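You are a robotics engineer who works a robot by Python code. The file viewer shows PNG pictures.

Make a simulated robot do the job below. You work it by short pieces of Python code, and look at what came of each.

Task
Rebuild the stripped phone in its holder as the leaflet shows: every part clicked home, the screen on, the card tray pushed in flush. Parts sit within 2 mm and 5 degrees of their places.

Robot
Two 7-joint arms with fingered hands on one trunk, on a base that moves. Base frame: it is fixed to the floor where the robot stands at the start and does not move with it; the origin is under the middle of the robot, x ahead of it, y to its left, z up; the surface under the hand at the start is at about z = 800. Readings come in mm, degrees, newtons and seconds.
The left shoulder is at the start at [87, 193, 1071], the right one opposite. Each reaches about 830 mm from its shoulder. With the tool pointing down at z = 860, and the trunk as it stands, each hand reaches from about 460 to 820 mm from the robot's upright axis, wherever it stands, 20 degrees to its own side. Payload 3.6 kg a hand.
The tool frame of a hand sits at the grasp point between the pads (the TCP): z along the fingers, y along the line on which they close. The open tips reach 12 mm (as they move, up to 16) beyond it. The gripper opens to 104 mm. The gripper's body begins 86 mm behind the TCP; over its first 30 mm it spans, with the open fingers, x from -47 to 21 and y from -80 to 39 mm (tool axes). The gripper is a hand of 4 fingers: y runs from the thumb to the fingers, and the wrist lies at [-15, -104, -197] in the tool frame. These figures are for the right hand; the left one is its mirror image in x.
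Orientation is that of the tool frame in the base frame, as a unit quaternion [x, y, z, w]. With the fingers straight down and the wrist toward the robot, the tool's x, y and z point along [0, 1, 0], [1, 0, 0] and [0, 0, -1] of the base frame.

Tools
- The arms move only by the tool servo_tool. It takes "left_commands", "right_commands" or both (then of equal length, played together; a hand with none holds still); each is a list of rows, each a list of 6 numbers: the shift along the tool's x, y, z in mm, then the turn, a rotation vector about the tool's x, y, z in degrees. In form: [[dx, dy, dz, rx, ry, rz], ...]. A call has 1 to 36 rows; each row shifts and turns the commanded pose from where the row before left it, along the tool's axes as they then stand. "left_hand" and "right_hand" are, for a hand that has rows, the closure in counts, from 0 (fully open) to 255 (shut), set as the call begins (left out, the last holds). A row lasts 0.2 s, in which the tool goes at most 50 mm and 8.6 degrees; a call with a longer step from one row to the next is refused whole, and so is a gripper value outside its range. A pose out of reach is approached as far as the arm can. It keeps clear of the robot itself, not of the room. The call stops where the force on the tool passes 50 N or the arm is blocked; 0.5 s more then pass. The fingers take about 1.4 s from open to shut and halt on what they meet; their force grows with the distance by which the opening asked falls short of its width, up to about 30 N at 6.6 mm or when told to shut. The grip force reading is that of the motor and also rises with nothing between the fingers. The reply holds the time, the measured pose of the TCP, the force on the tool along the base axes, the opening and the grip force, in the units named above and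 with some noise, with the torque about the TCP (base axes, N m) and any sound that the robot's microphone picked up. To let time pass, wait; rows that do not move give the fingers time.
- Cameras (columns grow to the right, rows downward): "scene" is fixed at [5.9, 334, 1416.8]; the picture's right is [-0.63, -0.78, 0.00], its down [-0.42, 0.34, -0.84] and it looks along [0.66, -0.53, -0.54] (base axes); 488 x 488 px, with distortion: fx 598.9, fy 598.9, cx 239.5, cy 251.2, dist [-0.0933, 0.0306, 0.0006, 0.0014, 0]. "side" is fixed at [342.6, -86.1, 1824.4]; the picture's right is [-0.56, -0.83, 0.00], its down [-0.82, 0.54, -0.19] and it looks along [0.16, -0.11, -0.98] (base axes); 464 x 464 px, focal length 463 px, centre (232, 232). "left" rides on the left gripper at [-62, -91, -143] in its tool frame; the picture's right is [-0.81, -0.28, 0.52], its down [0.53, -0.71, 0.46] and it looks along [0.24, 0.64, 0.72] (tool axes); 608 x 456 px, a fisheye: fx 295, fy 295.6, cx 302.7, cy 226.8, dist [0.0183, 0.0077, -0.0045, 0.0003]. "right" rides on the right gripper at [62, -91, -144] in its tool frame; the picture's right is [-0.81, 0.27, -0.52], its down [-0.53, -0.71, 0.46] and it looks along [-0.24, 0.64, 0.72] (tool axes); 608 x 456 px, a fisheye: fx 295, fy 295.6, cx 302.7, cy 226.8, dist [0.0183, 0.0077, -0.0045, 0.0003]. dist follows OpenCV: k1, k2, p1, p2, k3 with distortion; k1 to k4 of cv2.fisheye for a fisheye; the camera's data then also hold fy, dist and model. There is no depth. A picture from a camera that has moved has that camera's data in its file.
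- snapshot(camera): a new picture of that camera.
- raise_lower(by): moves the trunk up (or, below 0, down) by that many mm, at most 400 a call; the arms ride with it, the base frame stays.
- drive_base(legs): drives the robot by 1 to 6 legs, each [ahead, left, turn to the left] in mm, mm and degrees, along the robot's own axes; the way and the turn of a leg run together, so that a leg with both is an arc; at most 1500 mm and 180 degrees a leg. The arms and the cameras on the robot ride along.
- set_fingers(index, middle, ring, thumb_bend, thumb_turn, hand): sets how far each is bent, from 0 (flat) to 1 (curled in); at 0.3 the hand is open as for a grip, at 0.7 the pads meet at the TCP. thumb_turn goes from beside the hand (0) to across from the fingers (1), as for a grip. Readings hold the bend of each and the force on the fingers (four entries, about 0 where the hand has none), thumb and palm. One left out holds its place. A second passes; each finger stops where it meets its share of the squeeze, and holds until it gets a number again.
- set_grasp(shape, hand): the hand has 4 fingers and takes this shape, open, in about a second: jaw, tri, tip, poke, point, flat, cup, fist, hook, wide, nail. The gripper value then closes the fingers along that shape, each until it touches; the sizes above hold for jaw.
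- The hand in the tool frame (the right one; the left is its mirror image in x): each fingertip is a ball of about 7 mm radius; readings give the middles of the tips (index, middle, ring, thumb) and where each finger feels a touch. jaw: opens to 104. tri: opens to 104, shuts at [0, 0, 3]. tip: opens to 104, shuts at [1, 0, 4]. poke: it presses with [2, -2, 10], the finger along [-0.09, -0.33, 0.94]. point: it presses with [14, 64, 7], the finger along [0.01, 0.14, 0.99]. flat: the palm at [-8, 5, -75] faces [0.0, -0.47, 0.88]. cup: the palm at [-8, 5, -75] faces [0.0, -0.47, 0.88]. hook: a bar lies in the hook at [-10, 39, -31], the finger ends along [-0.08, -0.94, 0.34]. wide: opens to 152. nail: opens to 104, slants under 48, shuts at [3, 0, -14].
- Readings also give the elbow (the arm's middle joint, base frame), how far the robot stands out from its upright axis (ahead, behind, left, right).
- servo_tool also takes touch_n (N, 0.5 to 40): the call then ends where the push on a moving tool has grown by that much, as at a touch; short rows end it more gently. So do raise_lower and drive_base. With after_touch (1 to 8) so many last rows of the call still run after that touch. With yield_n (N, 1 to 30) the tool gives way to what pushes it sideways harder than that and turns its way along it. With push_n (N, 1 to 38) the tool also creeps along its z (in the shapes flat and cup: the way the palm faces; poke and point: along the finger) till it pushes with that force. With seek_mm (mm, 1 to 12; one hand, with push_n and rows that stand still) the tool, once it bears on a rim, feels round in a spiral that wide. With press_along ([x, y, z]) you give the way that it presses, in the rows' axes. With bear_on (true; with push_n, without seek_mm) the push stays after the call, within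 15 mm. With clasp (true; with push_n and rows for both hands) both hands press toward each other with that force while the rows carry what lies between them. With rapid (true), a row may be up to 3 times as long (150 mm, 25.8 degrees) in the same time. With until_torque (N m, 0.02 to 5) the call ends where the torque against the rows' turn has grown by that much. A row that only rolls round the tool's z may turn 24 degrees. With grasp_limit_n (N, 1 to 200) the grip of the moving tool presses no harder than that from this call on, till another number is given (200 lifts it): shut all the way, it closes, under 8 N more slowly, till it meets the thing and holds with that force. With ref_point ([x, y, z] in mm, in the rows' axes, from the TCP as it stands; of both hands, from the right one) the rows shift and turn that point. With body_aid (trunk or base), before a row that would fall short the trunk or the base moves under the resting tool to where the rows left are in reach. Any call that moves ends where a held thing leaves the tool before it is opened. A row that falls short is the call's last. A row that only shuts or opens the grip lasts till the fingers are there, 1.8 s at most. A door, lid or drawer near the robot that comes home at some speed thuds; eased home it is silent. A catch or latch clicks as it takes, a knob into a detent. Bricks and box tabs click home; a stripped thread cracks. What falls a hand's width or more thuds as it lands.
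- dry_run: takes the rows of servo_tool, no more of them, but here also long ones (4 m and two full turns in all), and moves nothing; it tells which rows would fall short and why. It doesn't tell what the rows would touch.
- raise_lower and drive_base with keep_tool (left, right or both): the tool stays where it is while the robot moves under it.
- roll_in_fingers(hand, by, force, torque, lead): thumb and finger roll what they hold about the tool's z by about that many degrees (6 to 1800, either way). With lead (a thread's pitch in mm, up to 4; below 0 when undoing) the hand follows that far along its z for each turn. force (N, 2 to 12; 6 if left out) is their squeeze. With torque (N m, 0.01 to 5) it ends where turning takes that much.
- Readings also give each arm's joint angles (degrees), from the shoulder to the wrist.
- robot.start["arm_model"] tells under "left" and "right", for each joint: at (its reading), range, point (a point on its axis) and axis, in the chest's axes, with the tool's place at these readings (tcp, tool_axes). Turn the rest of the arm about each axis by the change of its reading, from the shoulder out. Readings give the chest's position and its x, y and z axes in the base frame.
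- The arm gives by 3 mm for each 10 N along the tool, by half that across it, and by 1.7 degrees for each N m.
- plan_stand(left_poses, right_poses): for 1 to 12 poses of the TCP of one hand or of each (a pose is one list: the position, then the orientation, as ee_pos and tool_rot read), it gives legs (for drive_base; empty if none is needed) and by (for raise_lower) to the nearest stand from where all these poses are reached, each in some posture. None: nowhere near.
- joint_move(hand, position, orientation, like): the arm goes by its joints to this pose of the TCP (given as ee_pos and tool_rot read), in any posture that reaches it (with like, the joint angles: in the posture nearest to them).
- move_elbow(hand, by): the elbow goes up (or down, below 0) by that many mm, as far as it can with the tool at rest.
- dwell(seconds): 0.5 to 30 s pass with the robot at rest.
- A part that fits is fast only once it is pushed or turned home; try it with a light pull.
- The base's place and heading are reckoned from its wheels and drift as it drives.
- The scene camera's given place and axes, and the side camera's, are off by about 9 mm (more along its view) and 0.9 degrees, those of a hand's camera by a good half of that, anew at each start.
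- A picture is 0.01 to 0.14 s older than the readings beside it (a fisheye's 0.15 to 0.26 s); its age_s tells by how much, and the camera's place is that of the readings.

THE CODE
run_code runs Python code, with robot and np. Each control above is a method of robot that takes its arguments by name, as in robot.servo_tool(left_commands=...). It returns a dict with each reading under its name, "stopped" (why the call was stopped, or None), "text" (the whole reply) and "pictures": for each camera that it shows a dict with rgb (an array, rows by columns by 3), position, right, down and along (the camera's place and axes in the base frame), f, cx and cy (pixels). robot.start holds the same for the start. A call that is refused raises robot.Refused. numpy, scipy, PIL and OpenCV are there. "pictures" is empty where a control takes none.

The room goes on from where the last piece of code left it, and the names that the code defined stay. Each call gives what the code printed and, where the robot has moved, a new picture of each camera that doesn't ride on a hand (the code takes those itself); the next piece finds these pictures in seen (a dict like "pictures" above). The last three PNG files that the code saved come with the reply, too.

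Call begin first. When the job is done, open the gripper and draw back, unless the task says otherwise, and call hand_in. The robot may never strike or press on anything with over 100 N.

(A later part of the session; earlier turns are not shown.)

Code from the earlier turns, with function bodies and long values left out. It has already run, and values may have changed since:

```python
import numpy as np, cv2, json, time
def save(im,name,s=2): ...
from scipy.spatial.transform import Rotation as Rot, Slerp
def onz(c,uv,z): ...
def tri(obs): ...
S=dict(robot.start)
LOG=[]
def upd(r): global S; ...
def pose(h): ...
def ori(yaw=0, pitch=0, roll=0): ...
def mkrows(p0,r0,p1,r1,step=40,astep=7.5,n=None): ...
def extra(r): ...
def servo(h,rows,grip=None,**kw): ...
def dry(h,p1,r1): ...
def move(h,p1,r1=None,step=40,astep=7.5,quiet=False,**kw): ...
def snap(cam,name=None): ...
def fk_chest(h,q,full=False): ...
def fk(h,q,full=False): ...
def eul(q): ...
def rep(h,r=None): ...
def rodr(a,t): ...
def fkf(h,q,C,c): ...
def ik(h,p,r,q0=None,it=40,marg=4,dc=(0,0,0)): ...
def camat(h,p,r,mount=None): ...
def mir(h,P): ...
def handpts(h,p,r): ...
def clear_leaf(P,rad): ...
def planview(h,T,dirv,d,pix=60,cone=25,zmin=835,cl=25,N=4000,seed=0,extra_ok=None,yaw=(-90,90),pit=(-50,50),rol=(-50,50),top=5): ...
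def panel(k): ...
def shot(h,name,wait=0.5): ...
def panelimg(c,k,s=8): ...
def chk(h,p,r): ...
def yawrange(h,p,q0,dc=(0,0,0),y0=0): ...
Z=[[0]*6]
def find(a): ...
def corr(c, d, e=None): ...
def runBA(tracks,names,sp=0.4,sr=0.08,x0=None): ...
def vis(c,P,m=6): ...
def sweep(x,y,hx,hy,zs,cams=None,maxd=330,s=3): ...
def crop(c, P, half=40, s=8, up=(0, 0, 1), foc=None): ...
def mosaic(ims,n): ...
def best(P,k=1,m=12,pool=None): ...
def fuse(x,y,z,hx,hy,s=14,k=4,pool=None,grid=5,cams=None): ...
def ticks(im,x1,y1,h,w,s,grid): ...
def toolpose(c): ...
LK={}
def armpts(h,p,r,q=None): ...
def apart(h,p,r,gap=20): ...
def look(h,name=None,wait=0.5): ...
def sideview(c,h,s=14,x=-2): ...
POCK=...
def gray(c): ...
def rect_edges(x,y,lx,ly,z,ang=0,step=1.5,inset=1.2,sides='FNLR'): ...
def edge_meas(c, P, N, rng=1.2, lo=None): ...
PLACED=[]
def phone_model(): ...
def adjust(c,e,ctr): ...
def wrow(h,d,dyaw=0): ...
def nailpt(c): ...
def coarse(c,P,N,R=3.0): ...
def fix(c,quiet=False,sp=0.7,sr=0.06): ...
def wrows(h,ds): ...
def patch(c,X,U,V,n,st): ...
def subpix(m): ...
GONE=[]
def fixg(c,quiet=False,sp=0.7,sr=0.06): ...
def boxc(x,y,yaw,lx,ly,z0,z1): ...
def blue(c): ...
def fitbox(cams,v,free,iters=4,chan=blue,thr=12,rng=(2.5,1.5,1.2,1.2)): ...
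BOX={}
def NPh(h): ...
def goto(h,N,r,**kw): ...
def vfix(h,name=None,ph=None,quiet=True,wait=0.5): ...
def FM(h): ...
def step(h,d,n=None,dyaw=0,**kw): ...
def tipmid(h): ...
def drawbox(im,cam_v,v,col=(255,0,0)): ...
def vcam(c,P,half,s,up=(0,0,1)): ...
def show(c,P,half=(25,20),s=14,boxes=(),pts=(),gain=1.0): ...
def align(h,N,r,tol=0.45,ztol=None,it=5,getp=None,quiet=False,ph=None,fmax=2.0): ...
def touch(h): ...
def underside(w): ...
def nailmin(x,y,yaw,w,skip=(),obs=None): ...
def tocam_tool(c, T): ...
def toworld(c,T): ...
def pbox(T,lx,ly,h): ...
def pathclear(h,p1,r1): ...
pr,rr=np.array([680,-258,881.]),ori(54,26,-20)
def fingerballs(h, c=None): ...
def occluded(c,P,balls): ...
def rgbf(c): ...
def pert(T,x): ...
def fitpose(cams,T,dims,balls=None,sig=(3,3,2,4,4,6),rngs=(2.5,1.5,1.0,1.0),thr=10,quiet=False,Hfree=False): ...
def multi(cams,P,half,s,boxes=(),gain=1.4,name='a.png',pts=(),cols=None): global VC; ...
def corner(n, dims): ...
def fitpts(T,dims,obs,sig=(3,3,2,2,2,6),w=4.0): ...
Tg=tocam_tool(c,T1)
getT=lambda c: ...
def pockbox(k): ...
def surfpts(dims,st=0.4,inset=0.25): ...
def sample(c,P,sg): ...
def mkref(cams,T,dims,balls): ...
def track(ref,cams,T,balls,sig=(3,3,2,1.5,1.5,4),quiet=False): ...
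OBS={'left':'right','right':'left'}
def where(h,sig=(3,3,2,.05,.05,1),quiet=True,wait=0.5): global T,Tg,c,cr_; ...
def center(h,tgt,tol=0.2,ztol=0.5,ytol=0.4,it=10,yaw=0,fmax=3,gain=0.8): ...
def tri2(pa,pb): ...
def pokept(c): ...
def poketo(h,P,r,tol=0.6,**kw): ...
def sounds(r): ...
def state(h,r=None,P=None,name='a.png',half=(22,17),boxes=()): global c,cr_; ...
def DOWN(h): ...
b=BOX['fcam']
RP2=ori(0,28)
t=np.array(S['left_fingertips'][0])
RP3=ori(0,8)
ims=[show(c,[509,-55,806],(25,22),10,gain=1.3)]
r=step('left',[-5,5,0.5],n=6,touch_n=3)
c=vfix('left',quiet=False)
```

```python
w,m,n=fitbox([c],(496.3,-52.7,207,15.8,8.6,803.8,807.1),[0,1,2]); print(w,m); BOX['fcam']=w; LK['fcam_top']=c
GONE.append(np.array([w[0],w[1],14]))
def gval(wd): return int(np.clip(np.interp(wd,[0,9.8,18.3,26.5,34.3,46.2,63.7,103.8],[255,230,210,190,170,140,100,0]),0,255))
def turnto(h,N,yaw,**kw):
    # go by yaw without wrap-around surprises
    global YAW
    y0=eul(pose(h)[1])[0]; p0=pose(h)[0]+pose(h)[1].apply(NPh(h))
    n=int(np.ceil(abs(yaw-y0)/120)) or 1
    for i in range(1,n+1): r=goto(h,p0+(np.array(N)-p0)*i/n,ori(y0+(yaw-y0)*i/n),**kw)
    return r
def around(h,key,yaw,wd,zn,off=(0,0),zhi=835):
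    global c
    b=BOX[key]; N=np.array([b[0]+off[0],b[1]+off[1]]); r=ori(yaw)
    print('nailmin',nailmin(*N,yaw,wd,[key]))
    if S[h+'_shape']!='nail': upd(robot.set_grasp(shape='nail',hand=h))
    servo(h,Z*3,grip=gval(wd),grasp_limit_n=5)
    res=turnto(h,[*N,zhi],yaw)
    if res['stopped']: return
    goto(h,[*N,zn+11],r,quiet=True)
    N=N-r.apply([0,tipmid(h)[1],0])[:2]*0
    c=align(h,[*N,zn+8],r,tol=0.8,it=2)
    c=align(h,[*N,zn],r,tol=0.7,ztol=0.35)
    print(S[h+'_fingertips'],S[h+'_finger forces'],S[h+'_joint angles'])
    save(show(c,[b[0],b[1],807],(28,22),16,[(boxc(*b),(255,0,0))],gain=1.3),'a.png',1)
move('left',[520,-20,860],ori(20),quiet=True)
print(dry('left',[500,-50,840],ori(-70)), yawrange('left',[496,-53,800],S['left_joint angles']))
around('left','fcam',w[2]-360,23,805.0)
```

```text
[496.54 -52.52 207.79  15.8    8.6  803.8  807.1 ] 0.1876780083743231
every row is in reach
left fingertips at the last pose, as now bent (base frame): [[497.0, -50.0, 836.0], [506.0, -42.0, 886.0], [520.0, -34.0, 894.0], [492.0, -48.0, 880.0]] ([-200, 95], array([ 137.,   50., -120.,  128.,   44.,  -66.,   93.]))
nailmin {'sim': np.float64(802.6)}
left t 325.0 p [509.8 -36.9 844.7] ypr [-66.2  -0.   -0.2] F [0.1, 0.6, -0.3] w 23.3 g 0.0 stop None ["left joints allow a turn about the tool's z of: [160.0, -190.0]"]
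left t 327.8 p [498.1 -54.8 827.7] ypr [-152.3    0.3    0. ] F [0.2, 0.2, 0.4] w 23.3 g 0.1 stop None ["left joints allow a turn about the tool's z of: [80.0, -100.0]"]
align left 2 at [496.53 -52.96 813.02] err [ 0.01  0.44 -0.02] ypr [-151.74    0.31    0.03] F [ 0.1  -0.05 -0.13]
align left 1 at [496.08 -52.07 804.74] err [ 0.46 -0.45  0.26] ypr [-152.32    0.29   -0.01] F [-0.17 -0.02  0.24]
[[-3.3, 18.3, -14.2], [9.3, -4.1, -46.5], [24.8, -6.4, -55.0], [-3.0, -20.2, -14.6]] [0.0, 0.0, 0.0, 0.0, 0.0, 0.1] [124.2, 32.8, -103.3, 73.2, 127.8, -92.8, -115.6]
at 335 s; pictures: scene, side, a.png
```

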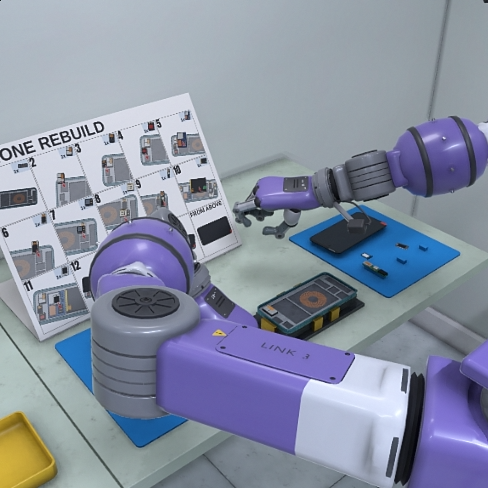

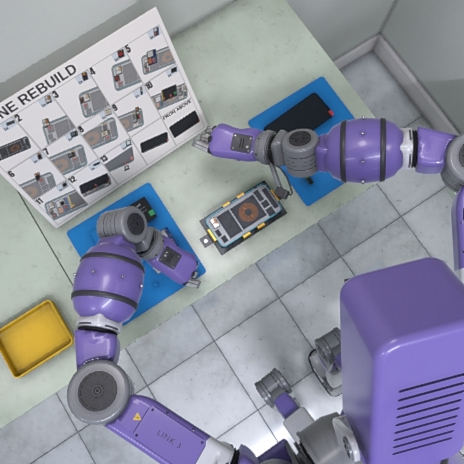

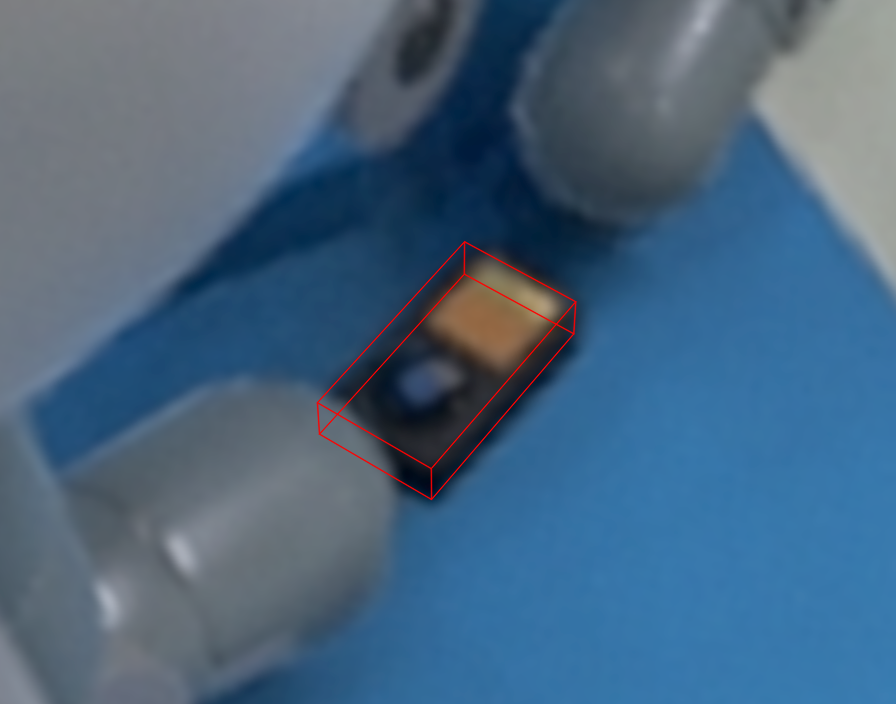

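```python
def grab(h,key,dims,ztop,f=5,lift=6):
    global c,Tg
    b=BOX[key]
    r=servo(h,Z*3,grip=255,grasp_limit_n=f); rep(h); c=vfix(h,key+'_g1'); print(S[h+'_fingertips'],S[h+'_finger forces'],touch(h))
    Tg=tocam_tool(c,(np.array([b[0],b[1],ztop]),Rot.from_euler('z',b[2],degrees=True))); Tg=(np.array([Tg[0][0],tipmid(h)[1],Tg[0][2]]),Tg[1])
    T=toworld(c,Tg); hf=(max(22,dims[0]*.7,dims[1]*.7),max(18,dims[0]*.6,dims[1]*.6)); s=352/hf[0]
    ims=[show(c,T[0],hf,s,[(pbox(T,*dims),(255,0,0))],gain=1.3)]
    r=step(h,[0,0,lift],n=4); c=vfix(h,key+'_g2'); print(S[h+'_width'],S[h+'_finger forces'],touch(h),sounds(r))
    T=toworld(c,Tg); ims.append(show(c,T[0],hf,s,[(pbox(T,*dims),(255,0,0))],gain=1.3)); save(np.hstack(ims),'a.png',1)
dims=(15.8,8.7,3.5)
grab('left','fcam',dims,806.9)
```

```text
left t 336.4 p [498.7 -54.  797.7] ypr [-152.3    0.3    0. ] F [-0.8, -0.7, 0.3] w 11.0 g 4.1 stop None 
[[-3.4, 11.6, -13.0], [8.4, -4.7, -56.1], [25.2, -4.7, -64.2], [-2.8, -14.5, -14.7]] [5.2, 0.0, 0.1, 0.1, 5.0, 0.0] ['left_touch: [[0.8, 6.7, -7.6], -, -, [0.9, -8.8, -8.4]]']
10.9 [5.1, 0.0, 0.0, 0.0, 5.0, 0.1] ['left_touch: [[1.1, 6.4, -8.0], -, -, [0.8, -9.6, -7.9]]'] []
at 339 s; pictures: scene, side, a.png
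```

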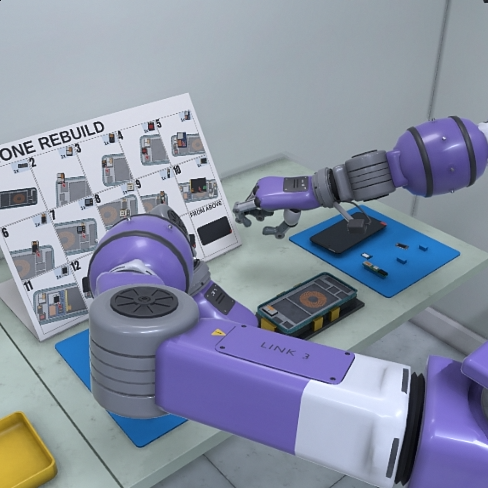

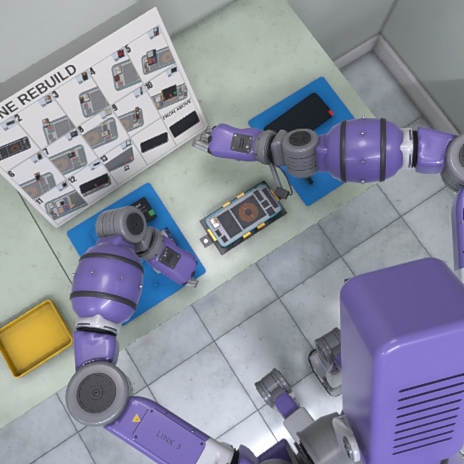

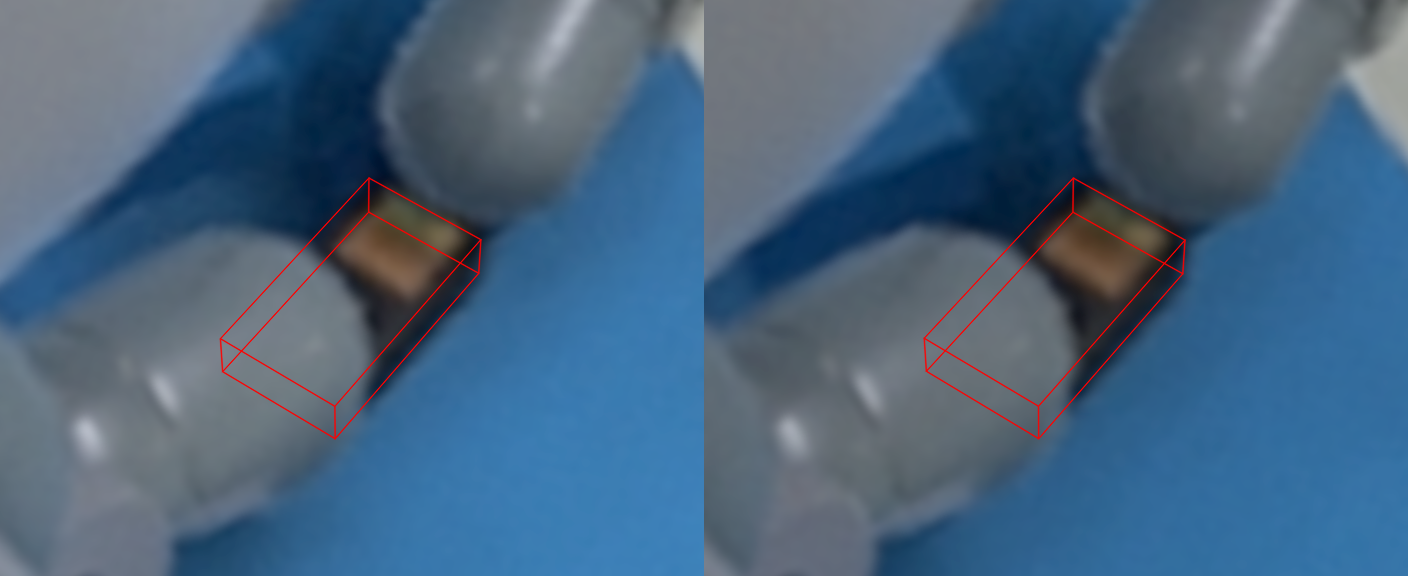

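```python
del BOX['fcam']
step('left',[0,0,50],n=6)
turnto('left',[530,-60,865],0,step=25,astep=6)
pk=POCK['fcam']
print(pathclear('left',[pk[0]+1.3,pk[1]+3,838],ori(0)))
pr=np.array([660,-266,881.]); print(pathclear('right',pr,rr))
move('right',pr,rr)
print(pathclear('left',[pk[0]+1.3,pk[1]+3,838],ori(0)))
goto('left',[pk[0]+1.3,pk[1],848],ori(0),step=25)
c=vfix('left',quiet=False); cr_=vfix('right',ph=True,quiet=False,wait=0); T=toworld(c,Tg); print(S['left_finger forces'])
multi([c,cr_],T[0]-[0,0,2],(15,12),26,[(pbox(T,*dims),(255,0,0))],name='b.png'); multi([c,cr_],T[0]-[0,0,2],(15,12),26)
```

```text
left t 343.2 p [516.3 -52.9 855.3] ypr [-76.1   0.    0.1] F [0.7, -0.2, 0.5] w 10.3 g 4.9 stop None ["left joints allow a turn about the tool's z of: [150.0, -200.0]"]
left t 346.2 p [529.4 -59.3 859.9] ypr [-0.1  0.4  0.2] F [-0.4, -0.5, 0.1] w 10.3 g 5.3 stop None ["left joints allow a turn about the tool's z of: [220.0, -110.0]"]
(58, (159, 824), 'every row is in reach')
(143, (69, 843), 'every row is in reach')
right t 346.9 p [ 661.2 -267.5  881.4] ypr [ 54.   26.  -20.1] F [-0.3, 0.0, -0.1] w 22.6 g 0.1 stop None ["right joints allow a turn about the tool's z of: [60.0, -20.0]"]
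(51, (158, 824), 'every row is in reach')
left t 348.3 p [ 525.7 -169.2  841.6] ypr [-0.2 -0.3 -0.3] F [0.3, 1.0, -0.4] w 10.3 g 5.4 stop None ["left joints allow a turn about the tool's z of: [220.0, -110.0]"]
fix left [ 0.37  0.07  0.58  0.01 -0.06  0.03] n 506 206 mad 0.049
fix right [ 0.62  1.48  0.28 -0.03 -0.08  0.  ] n 360 128 mad 0.051
[4.5, 0.0, 0.0, 0.0, 4.5, 0.1]
at 349 s; pictures: scene, side, b.png, a.png
```

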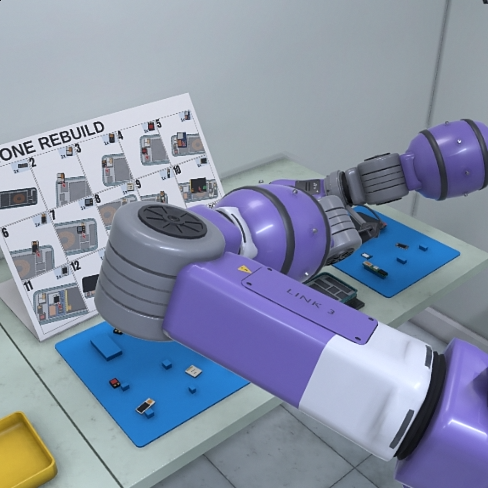

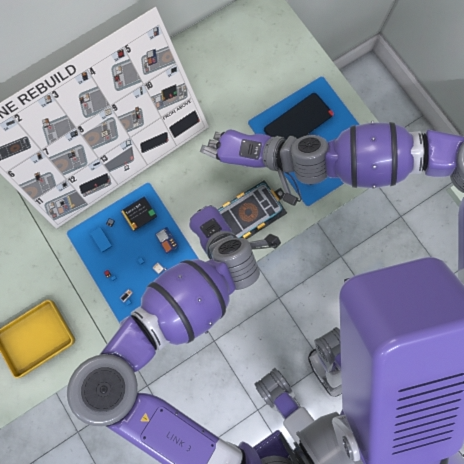

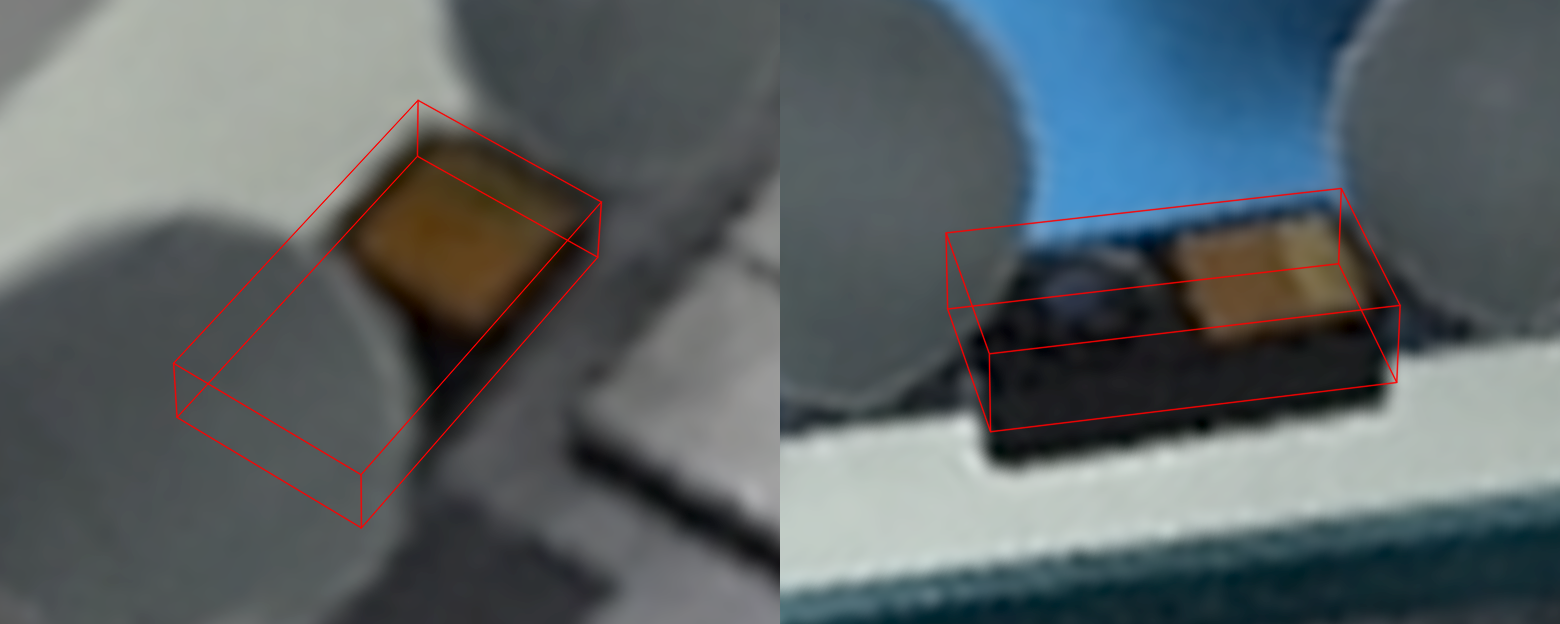

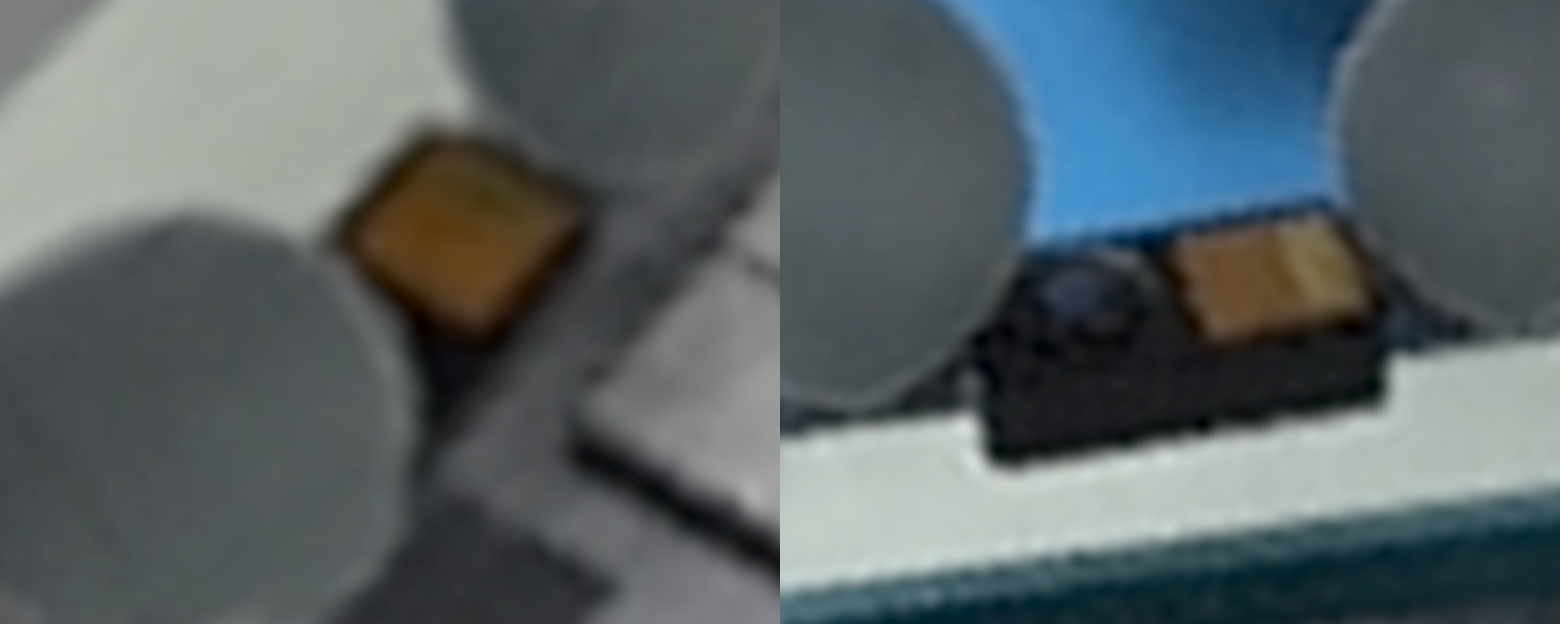

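```python
zf=0.3
T1=fitpts(T,dims,[('NRb',(990,470)),('FRb',(1387,406)),('FLt-NLt',(1050,246)),('FLt-NLt',(1320,205)),('FLt',(422,122)),('FLt-NLt',(345,208)),
 ([.95,3.15,zf],(355,240)),([.95,-3.15,zf],(470,340)),([7.4,-3.15,zf],(580,222)),([.95,3.15,zf],(1170,240)),([.95,-3.15,zf],(1210,343)),([7.4,-3.15,zf],(1372,318)),([7.4,3.15,zf],(1330,215))],sig=(3,3,2,3,3,5),w=5)
multi([c,cr_],T[0]-[0,0,2],(15,12),26,[(pbox(T1,*dims),(255,0,0))],name='b.png')
Tg=tocam_tool(c,T1); print(Tg[0]); rT=Tg[1].inv(); print(eul(rT))
REF=mkref([c,cr_],T1,dims,fingerballs('left',c))
```

```text
fit [ 524.03 -172.03  849.02] ypr [-0.38 -1.47  5.01] res px [-5.  2.  4.  5.  1. -1.  4. -4. -0. -9.  7.  9. -7. -4. -1. -0.  1. -3. -3.  0. -2.  1.  3.]
[-2.58 -1.83 -7.42]
[ 0.02 -1.82 -5.36]
at 349 s; pictures: b.png
```

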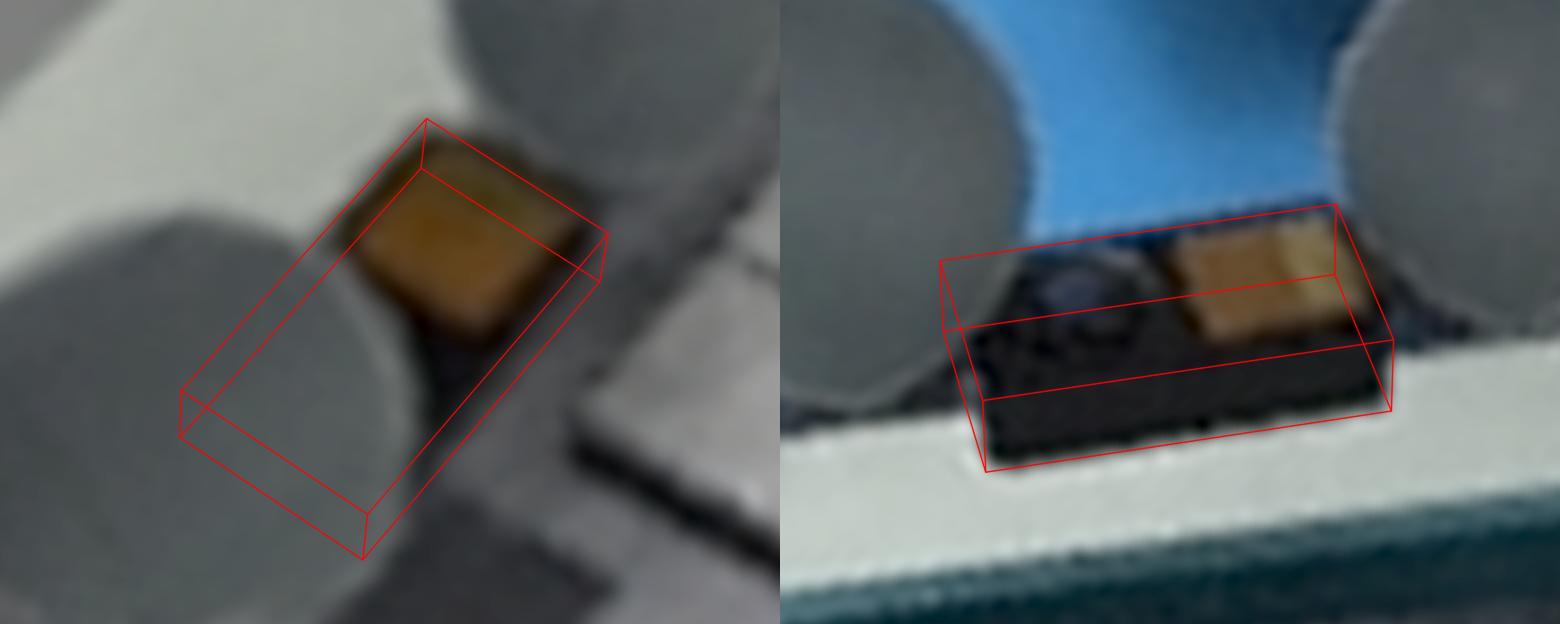

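```python
rT=ori(0,-1,-2)
c=align('left',[pk[0],pk[1],835],rT,tol=0.7,ztol=1,it=2,getp=getT)
T=center('left',[pk[0],pk[1],831.8],it=8,tol=0.25,ztol=0.45,fmax=1.5)
print(nailpt(c),S['left_width'],S['left_finger forces'])
multi([c,cr_],[pk[0],pk[1],829],(18,14),22,[(pbox(T,*dims),(255,0,0)),(pockbox('fcam'),(0,255,0))])
```

```text
align left 2 at [ 521.41 -175.02  835.46] err [ 1.19  0.72 -0.46] ypr [ 0.29 -0.87 -1.85] F [0.21 0.11 0.43]
0 err [ 1.18  0.92 -3.87] yaw -0.38 F [0.43 0.03 0.14]
1 err [ 0.06 -0.63 -0.99] yaw 0.11 F [0.26 0.06 0.08]
2 err [ 0.26 -0.21 -0.33] yaw -0.05 F [0.08 0.15 0.05]
3 err [ 0.09  1.09 -0.13] yaw 0.01 F [-0.03  0.89  1.01]
4 err [ 0.05  1.06 -0.05] yaw -0.16 F [0.55 0.09 1.13]
5 err [-0.51  0.4  -0.31] yaw -0.32 F [-0.33 -0.41  0.59]
6 err [ 0.24 -0.47 -0.16] yaw -0.01 F [-0.02  0.25  0.44]
7 err [ 0.27 -0.41 -0.14] yaw 0.03 F [-0.52 -0.23  0.  ]
8 err [ 0.22 -0.41 -0.14] yaw 0.0 F [0.4  0.05 0.16]
[ 524.26 -173.69  830.5 ] 10.3 [4.7, 0.0, 0.0, 0.0, 4.6, 0.1]
at 362 s; pictures: scene, side, a.png
```

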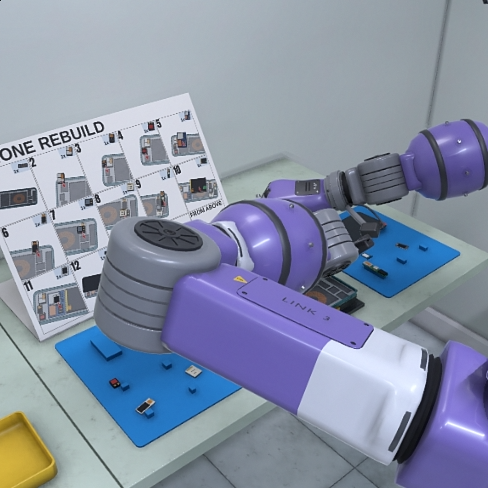

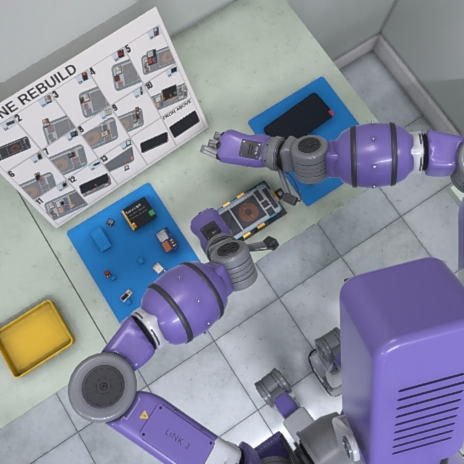

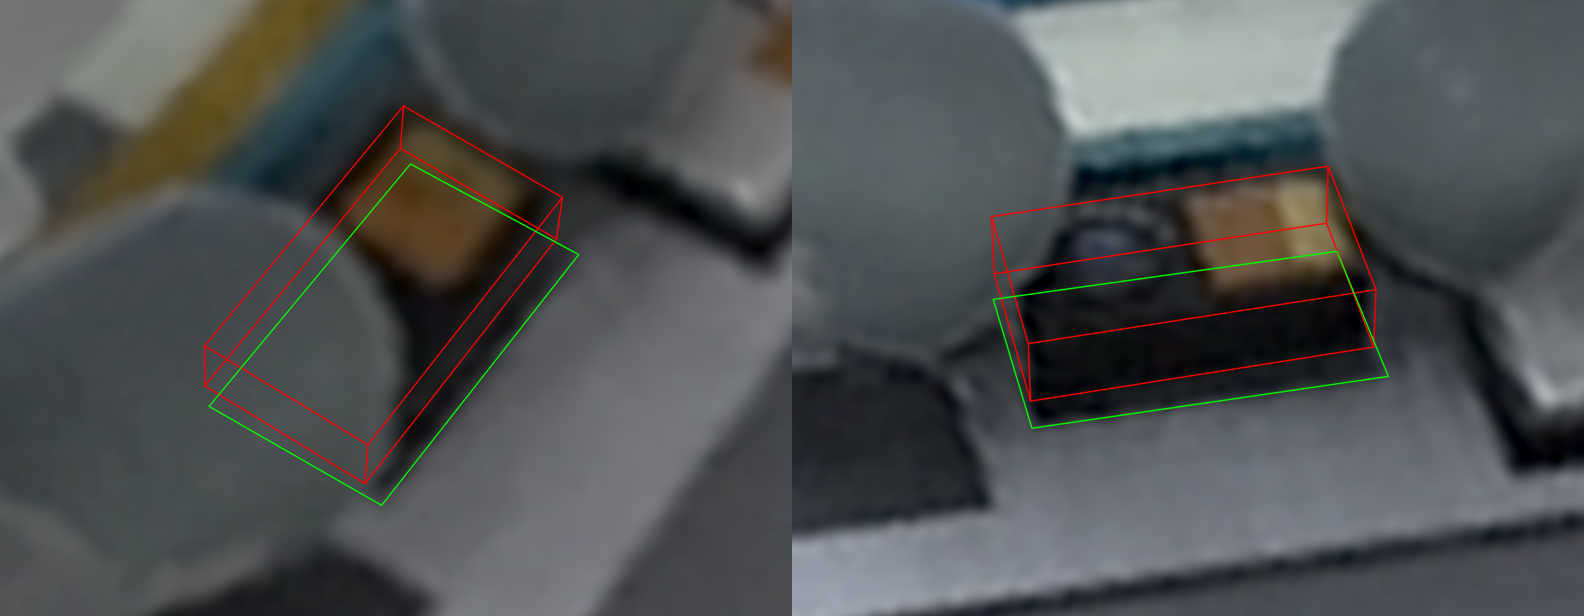

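```python
T=center('left',[pk[0],pk[1]-0.25,831.8],it=8,tol=0.3,ztol=0.5,fmax=1.8,gain=0.6)
def release(h,key,g,half=(18,14)):
    global c,cr_
    r=servo(h,Z*3,grip=g); print(S[h+'_width'],S[h+'_finger forces'],sounds(r))
    c=vfix(h); cr_=vfix(OBS[h],ph=True,wait=0); print(nailpt(c)); pk=POCK[key]
    multi([c,cr_],[pk[0],pk[1],829],half,396/half[0],[(pockbox(key),(0,255,0))])
if np.abs(T[0][:2]-[pk[0],pk[1]-0.25]).max()<0.45: release('left','fcam',gval(16))
```

```text
0 err [ 0.28 -0.71 -0.13] yaw 0.11 F [-0.43 -0.31  0.22]
1 err [ 0.12  0.68 -0.48] yaw -0.71 F [ 0.13 -0.04 -0.18]
2 err [-0.69  0.45 -0.29] yaw -0.18 F [-0.04 -0.53  2.24]
at 365 s; pictures: scene, side
```

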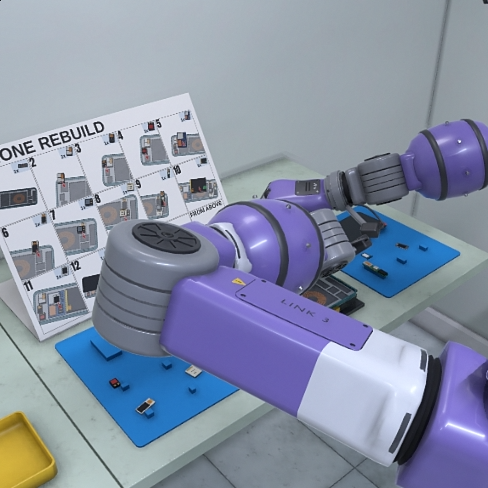

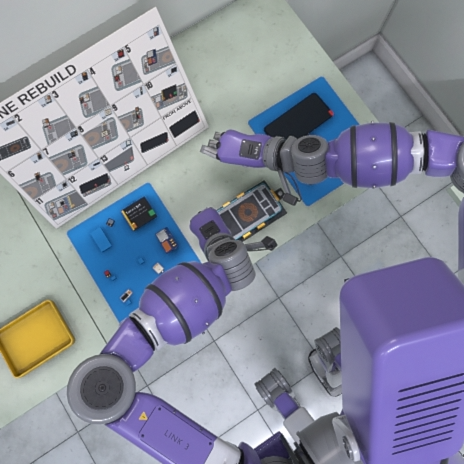

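```python
servo('left',[wrow('left',[-0.4,0.2,0.5])])
T=center('left',[pk[0],pk[1]-0.2,832.3],it=12,tol=0.3,ztol=0.6,fmax=3,gain=0.6)
if np.abs(T[0][:2]-[pk[0],pk[1]-0.2]).max()<0.45: release('left','fcam',gval(16))
```

```text
0 err [0.13 0.53 0.17] yaw 0.14 F [0.56 0.01 0.58]
1 err [-0.38 -0.75  0.37] yaw 0.79 F [-0.47  0.3   0.62]
2 err [-0.63  0.85 -0.78] yaw -0.32 F [ 0.34 -0.01 -0.03]
3 err [0.22 0.37 0.11] yaw -0.23 F [-0.04  0.07  0.49]
4 err [-0.14 -0.17  0.27] yaw 0.29 F [-0.49  0.1   0.29]
14.8 [0.4, 0.0, 0.1, 0.0, 0.0, 0.0] []
[ 524.42 -174.2   830.6 ]
at 371 s; pictures: scene, side, a.png
```

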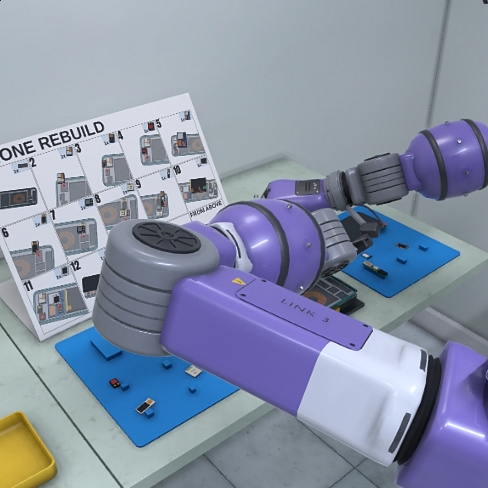

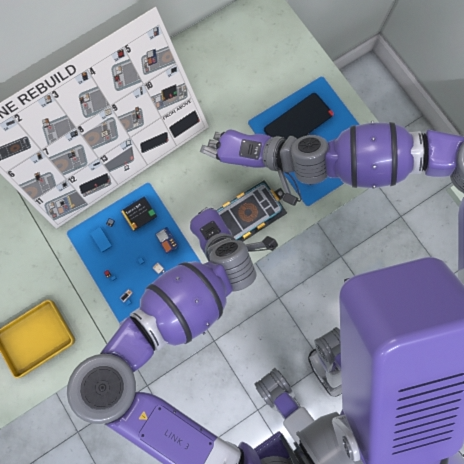

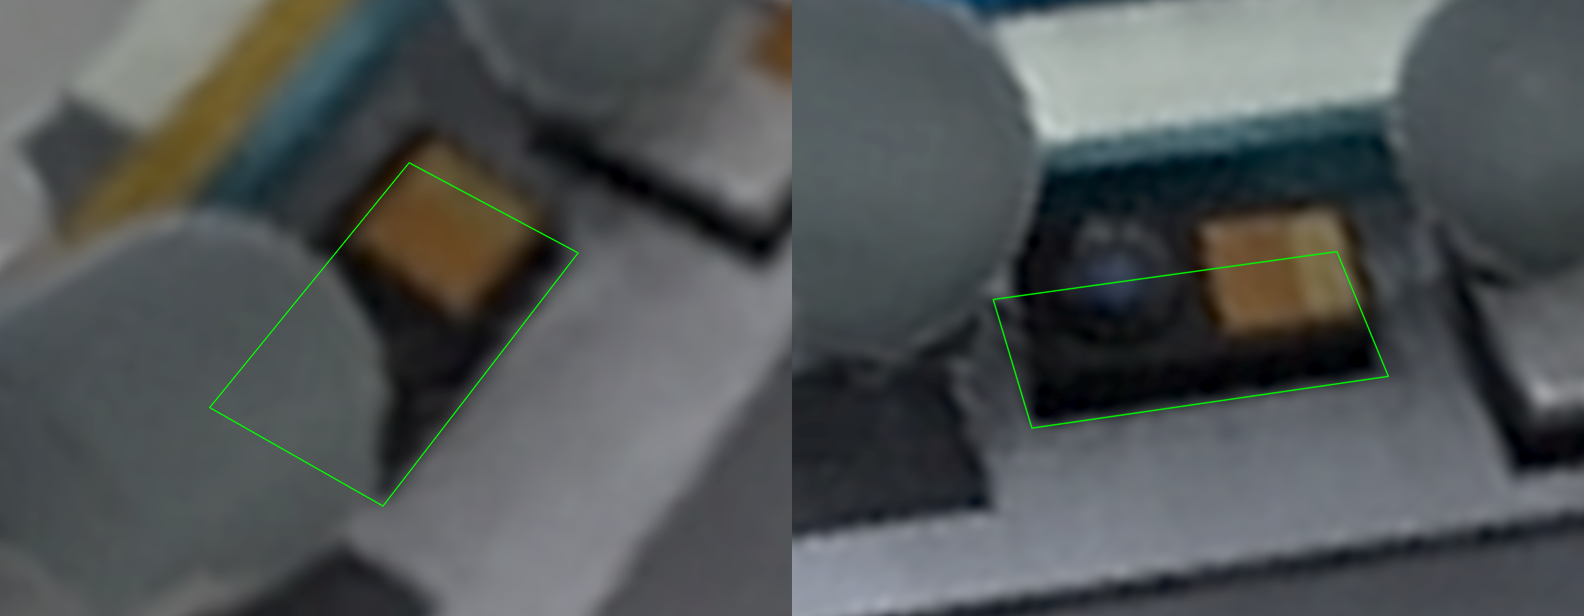

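```python
def inspect(key,z=830,half=(16,14),h='left',up=True):
    global c,cr_
    pk=POCK[key]
    if up: step(h,[0,0,20],n=3)
    move(h,[pk[0]+55,pk[1]+(48 if h=='left' else -48),848],ori(0),quiet=True)
    c=vfix(h,ph=True); cr_=vfix(OBS[h],ph=True,wait=0); print(c['position'])
    s=360/half[0]
    save(np.hstack([fuse(pk[0],pk[1],z,half[1],half[0],s,cams=[x]) for x in(c,cr_)]),'b.png',1)
    multi([c,cr_],[pk[0],pk[1],829],half,s,[(pockbox(key),(0,255,0))],gain=1.4)
inspect('fcam')
```

```text
[ 494.52 -189.69  990.38]
at 374 s; pictures: scene, side, b.png, a.png
```

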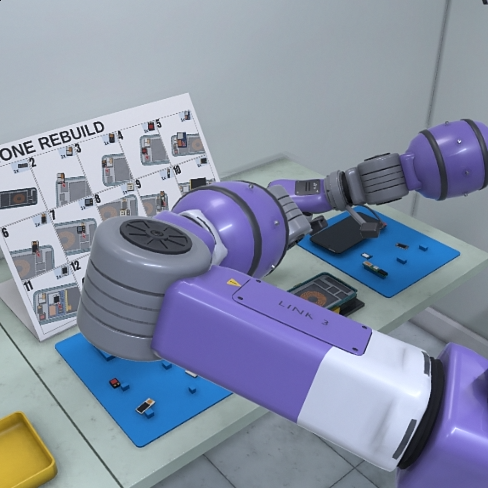

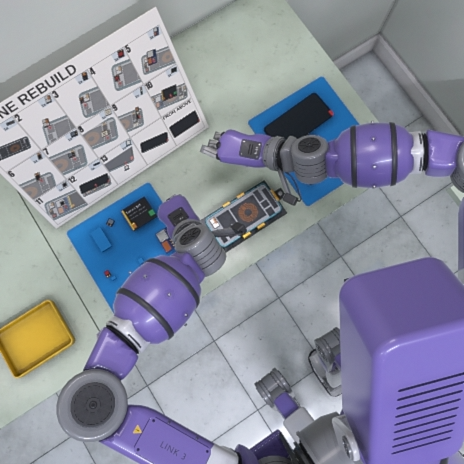

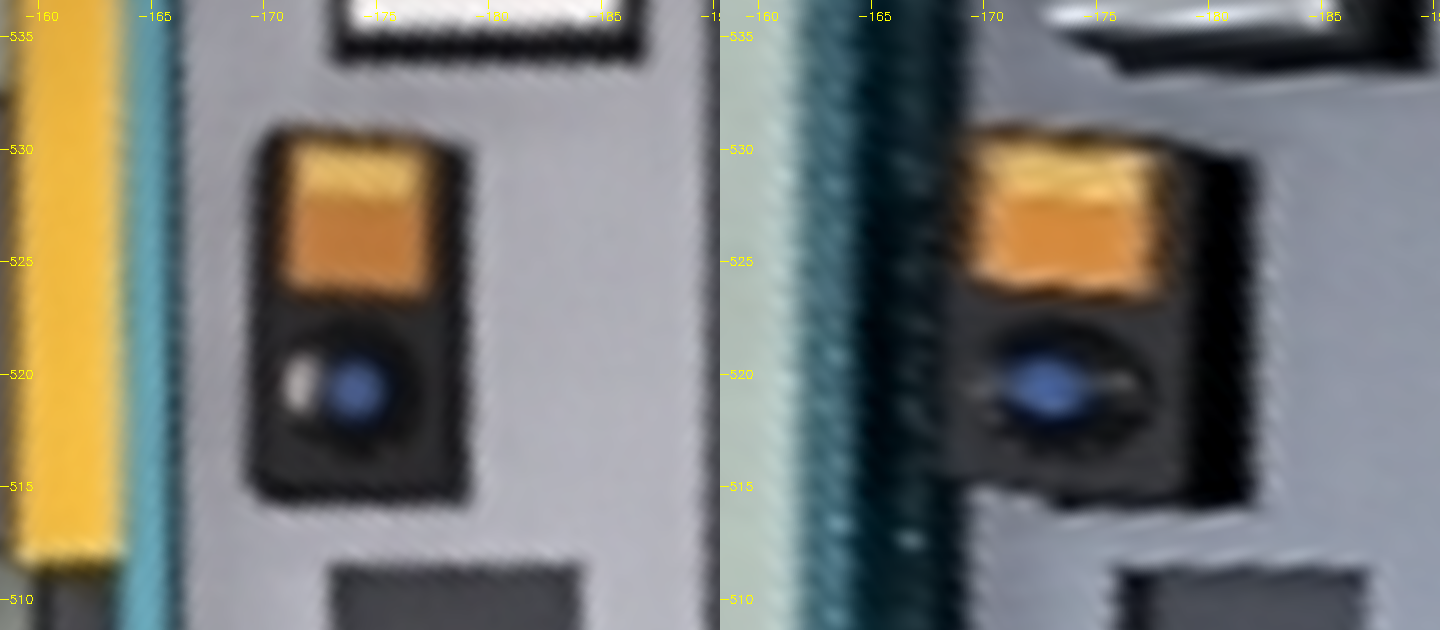

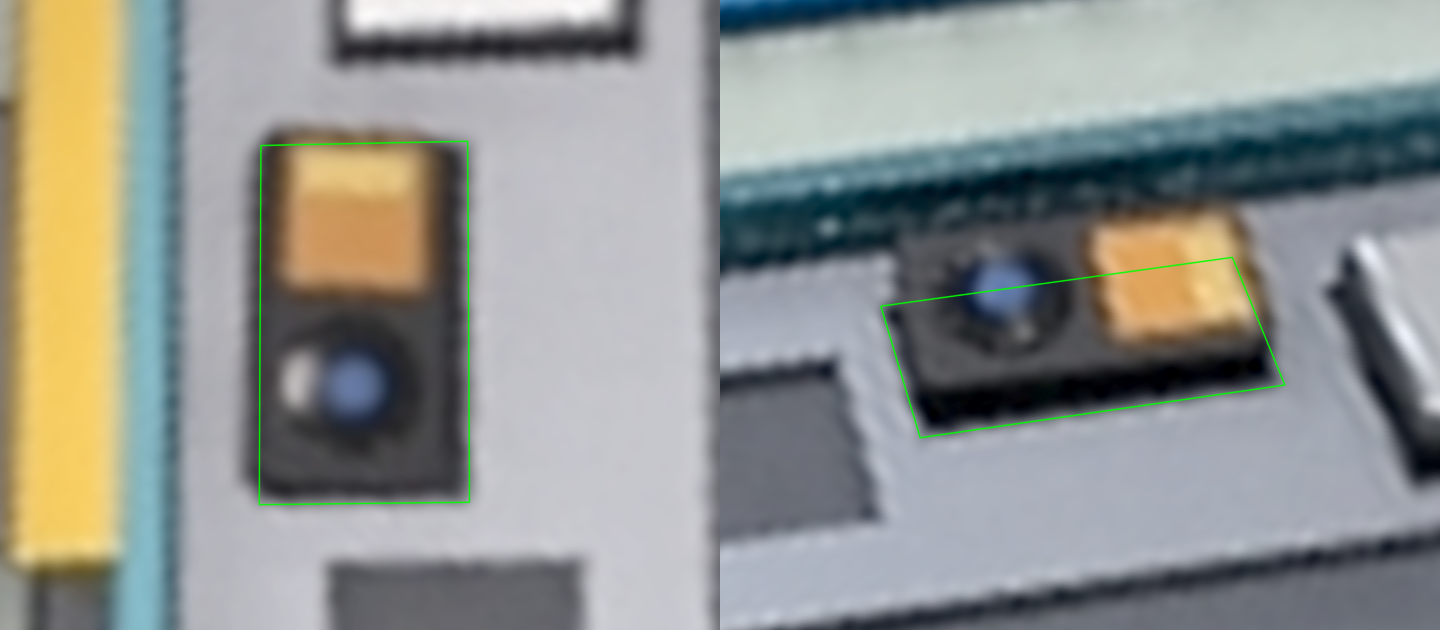

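```python
def topoke(h,yaw=0,pitch=22):
    if S[h+'_shape']!='poke':
        step(h,[0,0,20]); upd(robot.set_grasp(shape='poke',hand=h)); servo(h,Z*2,grasp_limit_n=200)
    return ori(yaw,pitch)
def down(h,f=1.2,mm=10,st=0.5): return servo(h,wrows(h,[[0,0,-st]]*min(36,int(mm/st))),touch_n=f)
RP=topoke('left')
poketo('left',[522.8,-167.8,850],RP,tol=2)
poketo('left',[522.8,-167.8,835],RP,tol=0.5)
r=down('left'); state('left',r,[pk[0],pk[1]+2,829],name='a.png',half=(18,14))
r=servo('left',wrows('left',[[0,-0.5,-0.3]]*4+[[0,0,0]]*2)); state('left',r,[pk[0],pk[1]+2,829],name='b.png',half=(18,14))
```

```text
align left 2 at [ 522.13 -168.31  849.4 ] err [0.67 0.51 0.6 ] ypr [ 0.09 21.96 -0.13] F [ 0.76 -0.05  0.01]
align left 3 at [ 522.9  -167.14  834.18] err [-0.1  -0.66  0.82] ypr [-0.07 22.    0.3 ] F [-0.1   0.13 -0.17]
tip [ 523.65 -168.09  830.33] F [-0.24 -0.38  0.49] [0.4, 0.0, 0.0, 0.0, 0.0, 0.0] ['left_touch: [[-0.1, -1.3, 9.5], -, -, -]'] ["stopped in row 11 (left hand): the force on the tool changed by as much as was asked; the commanded pose now lies on the row's line, as far along as the tool got"]
tip [ 524.28 -169.73  829.8 ] F [-0.66  0.55  3.86] [3.7, 0.1, 0.1, 0.0, 0.0, 0.1] ['left_touch: [[1.8, 2.8, 10.0], -, -, -]'] []
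at 391 s; pictures: scene, side, a.png, b.png
```

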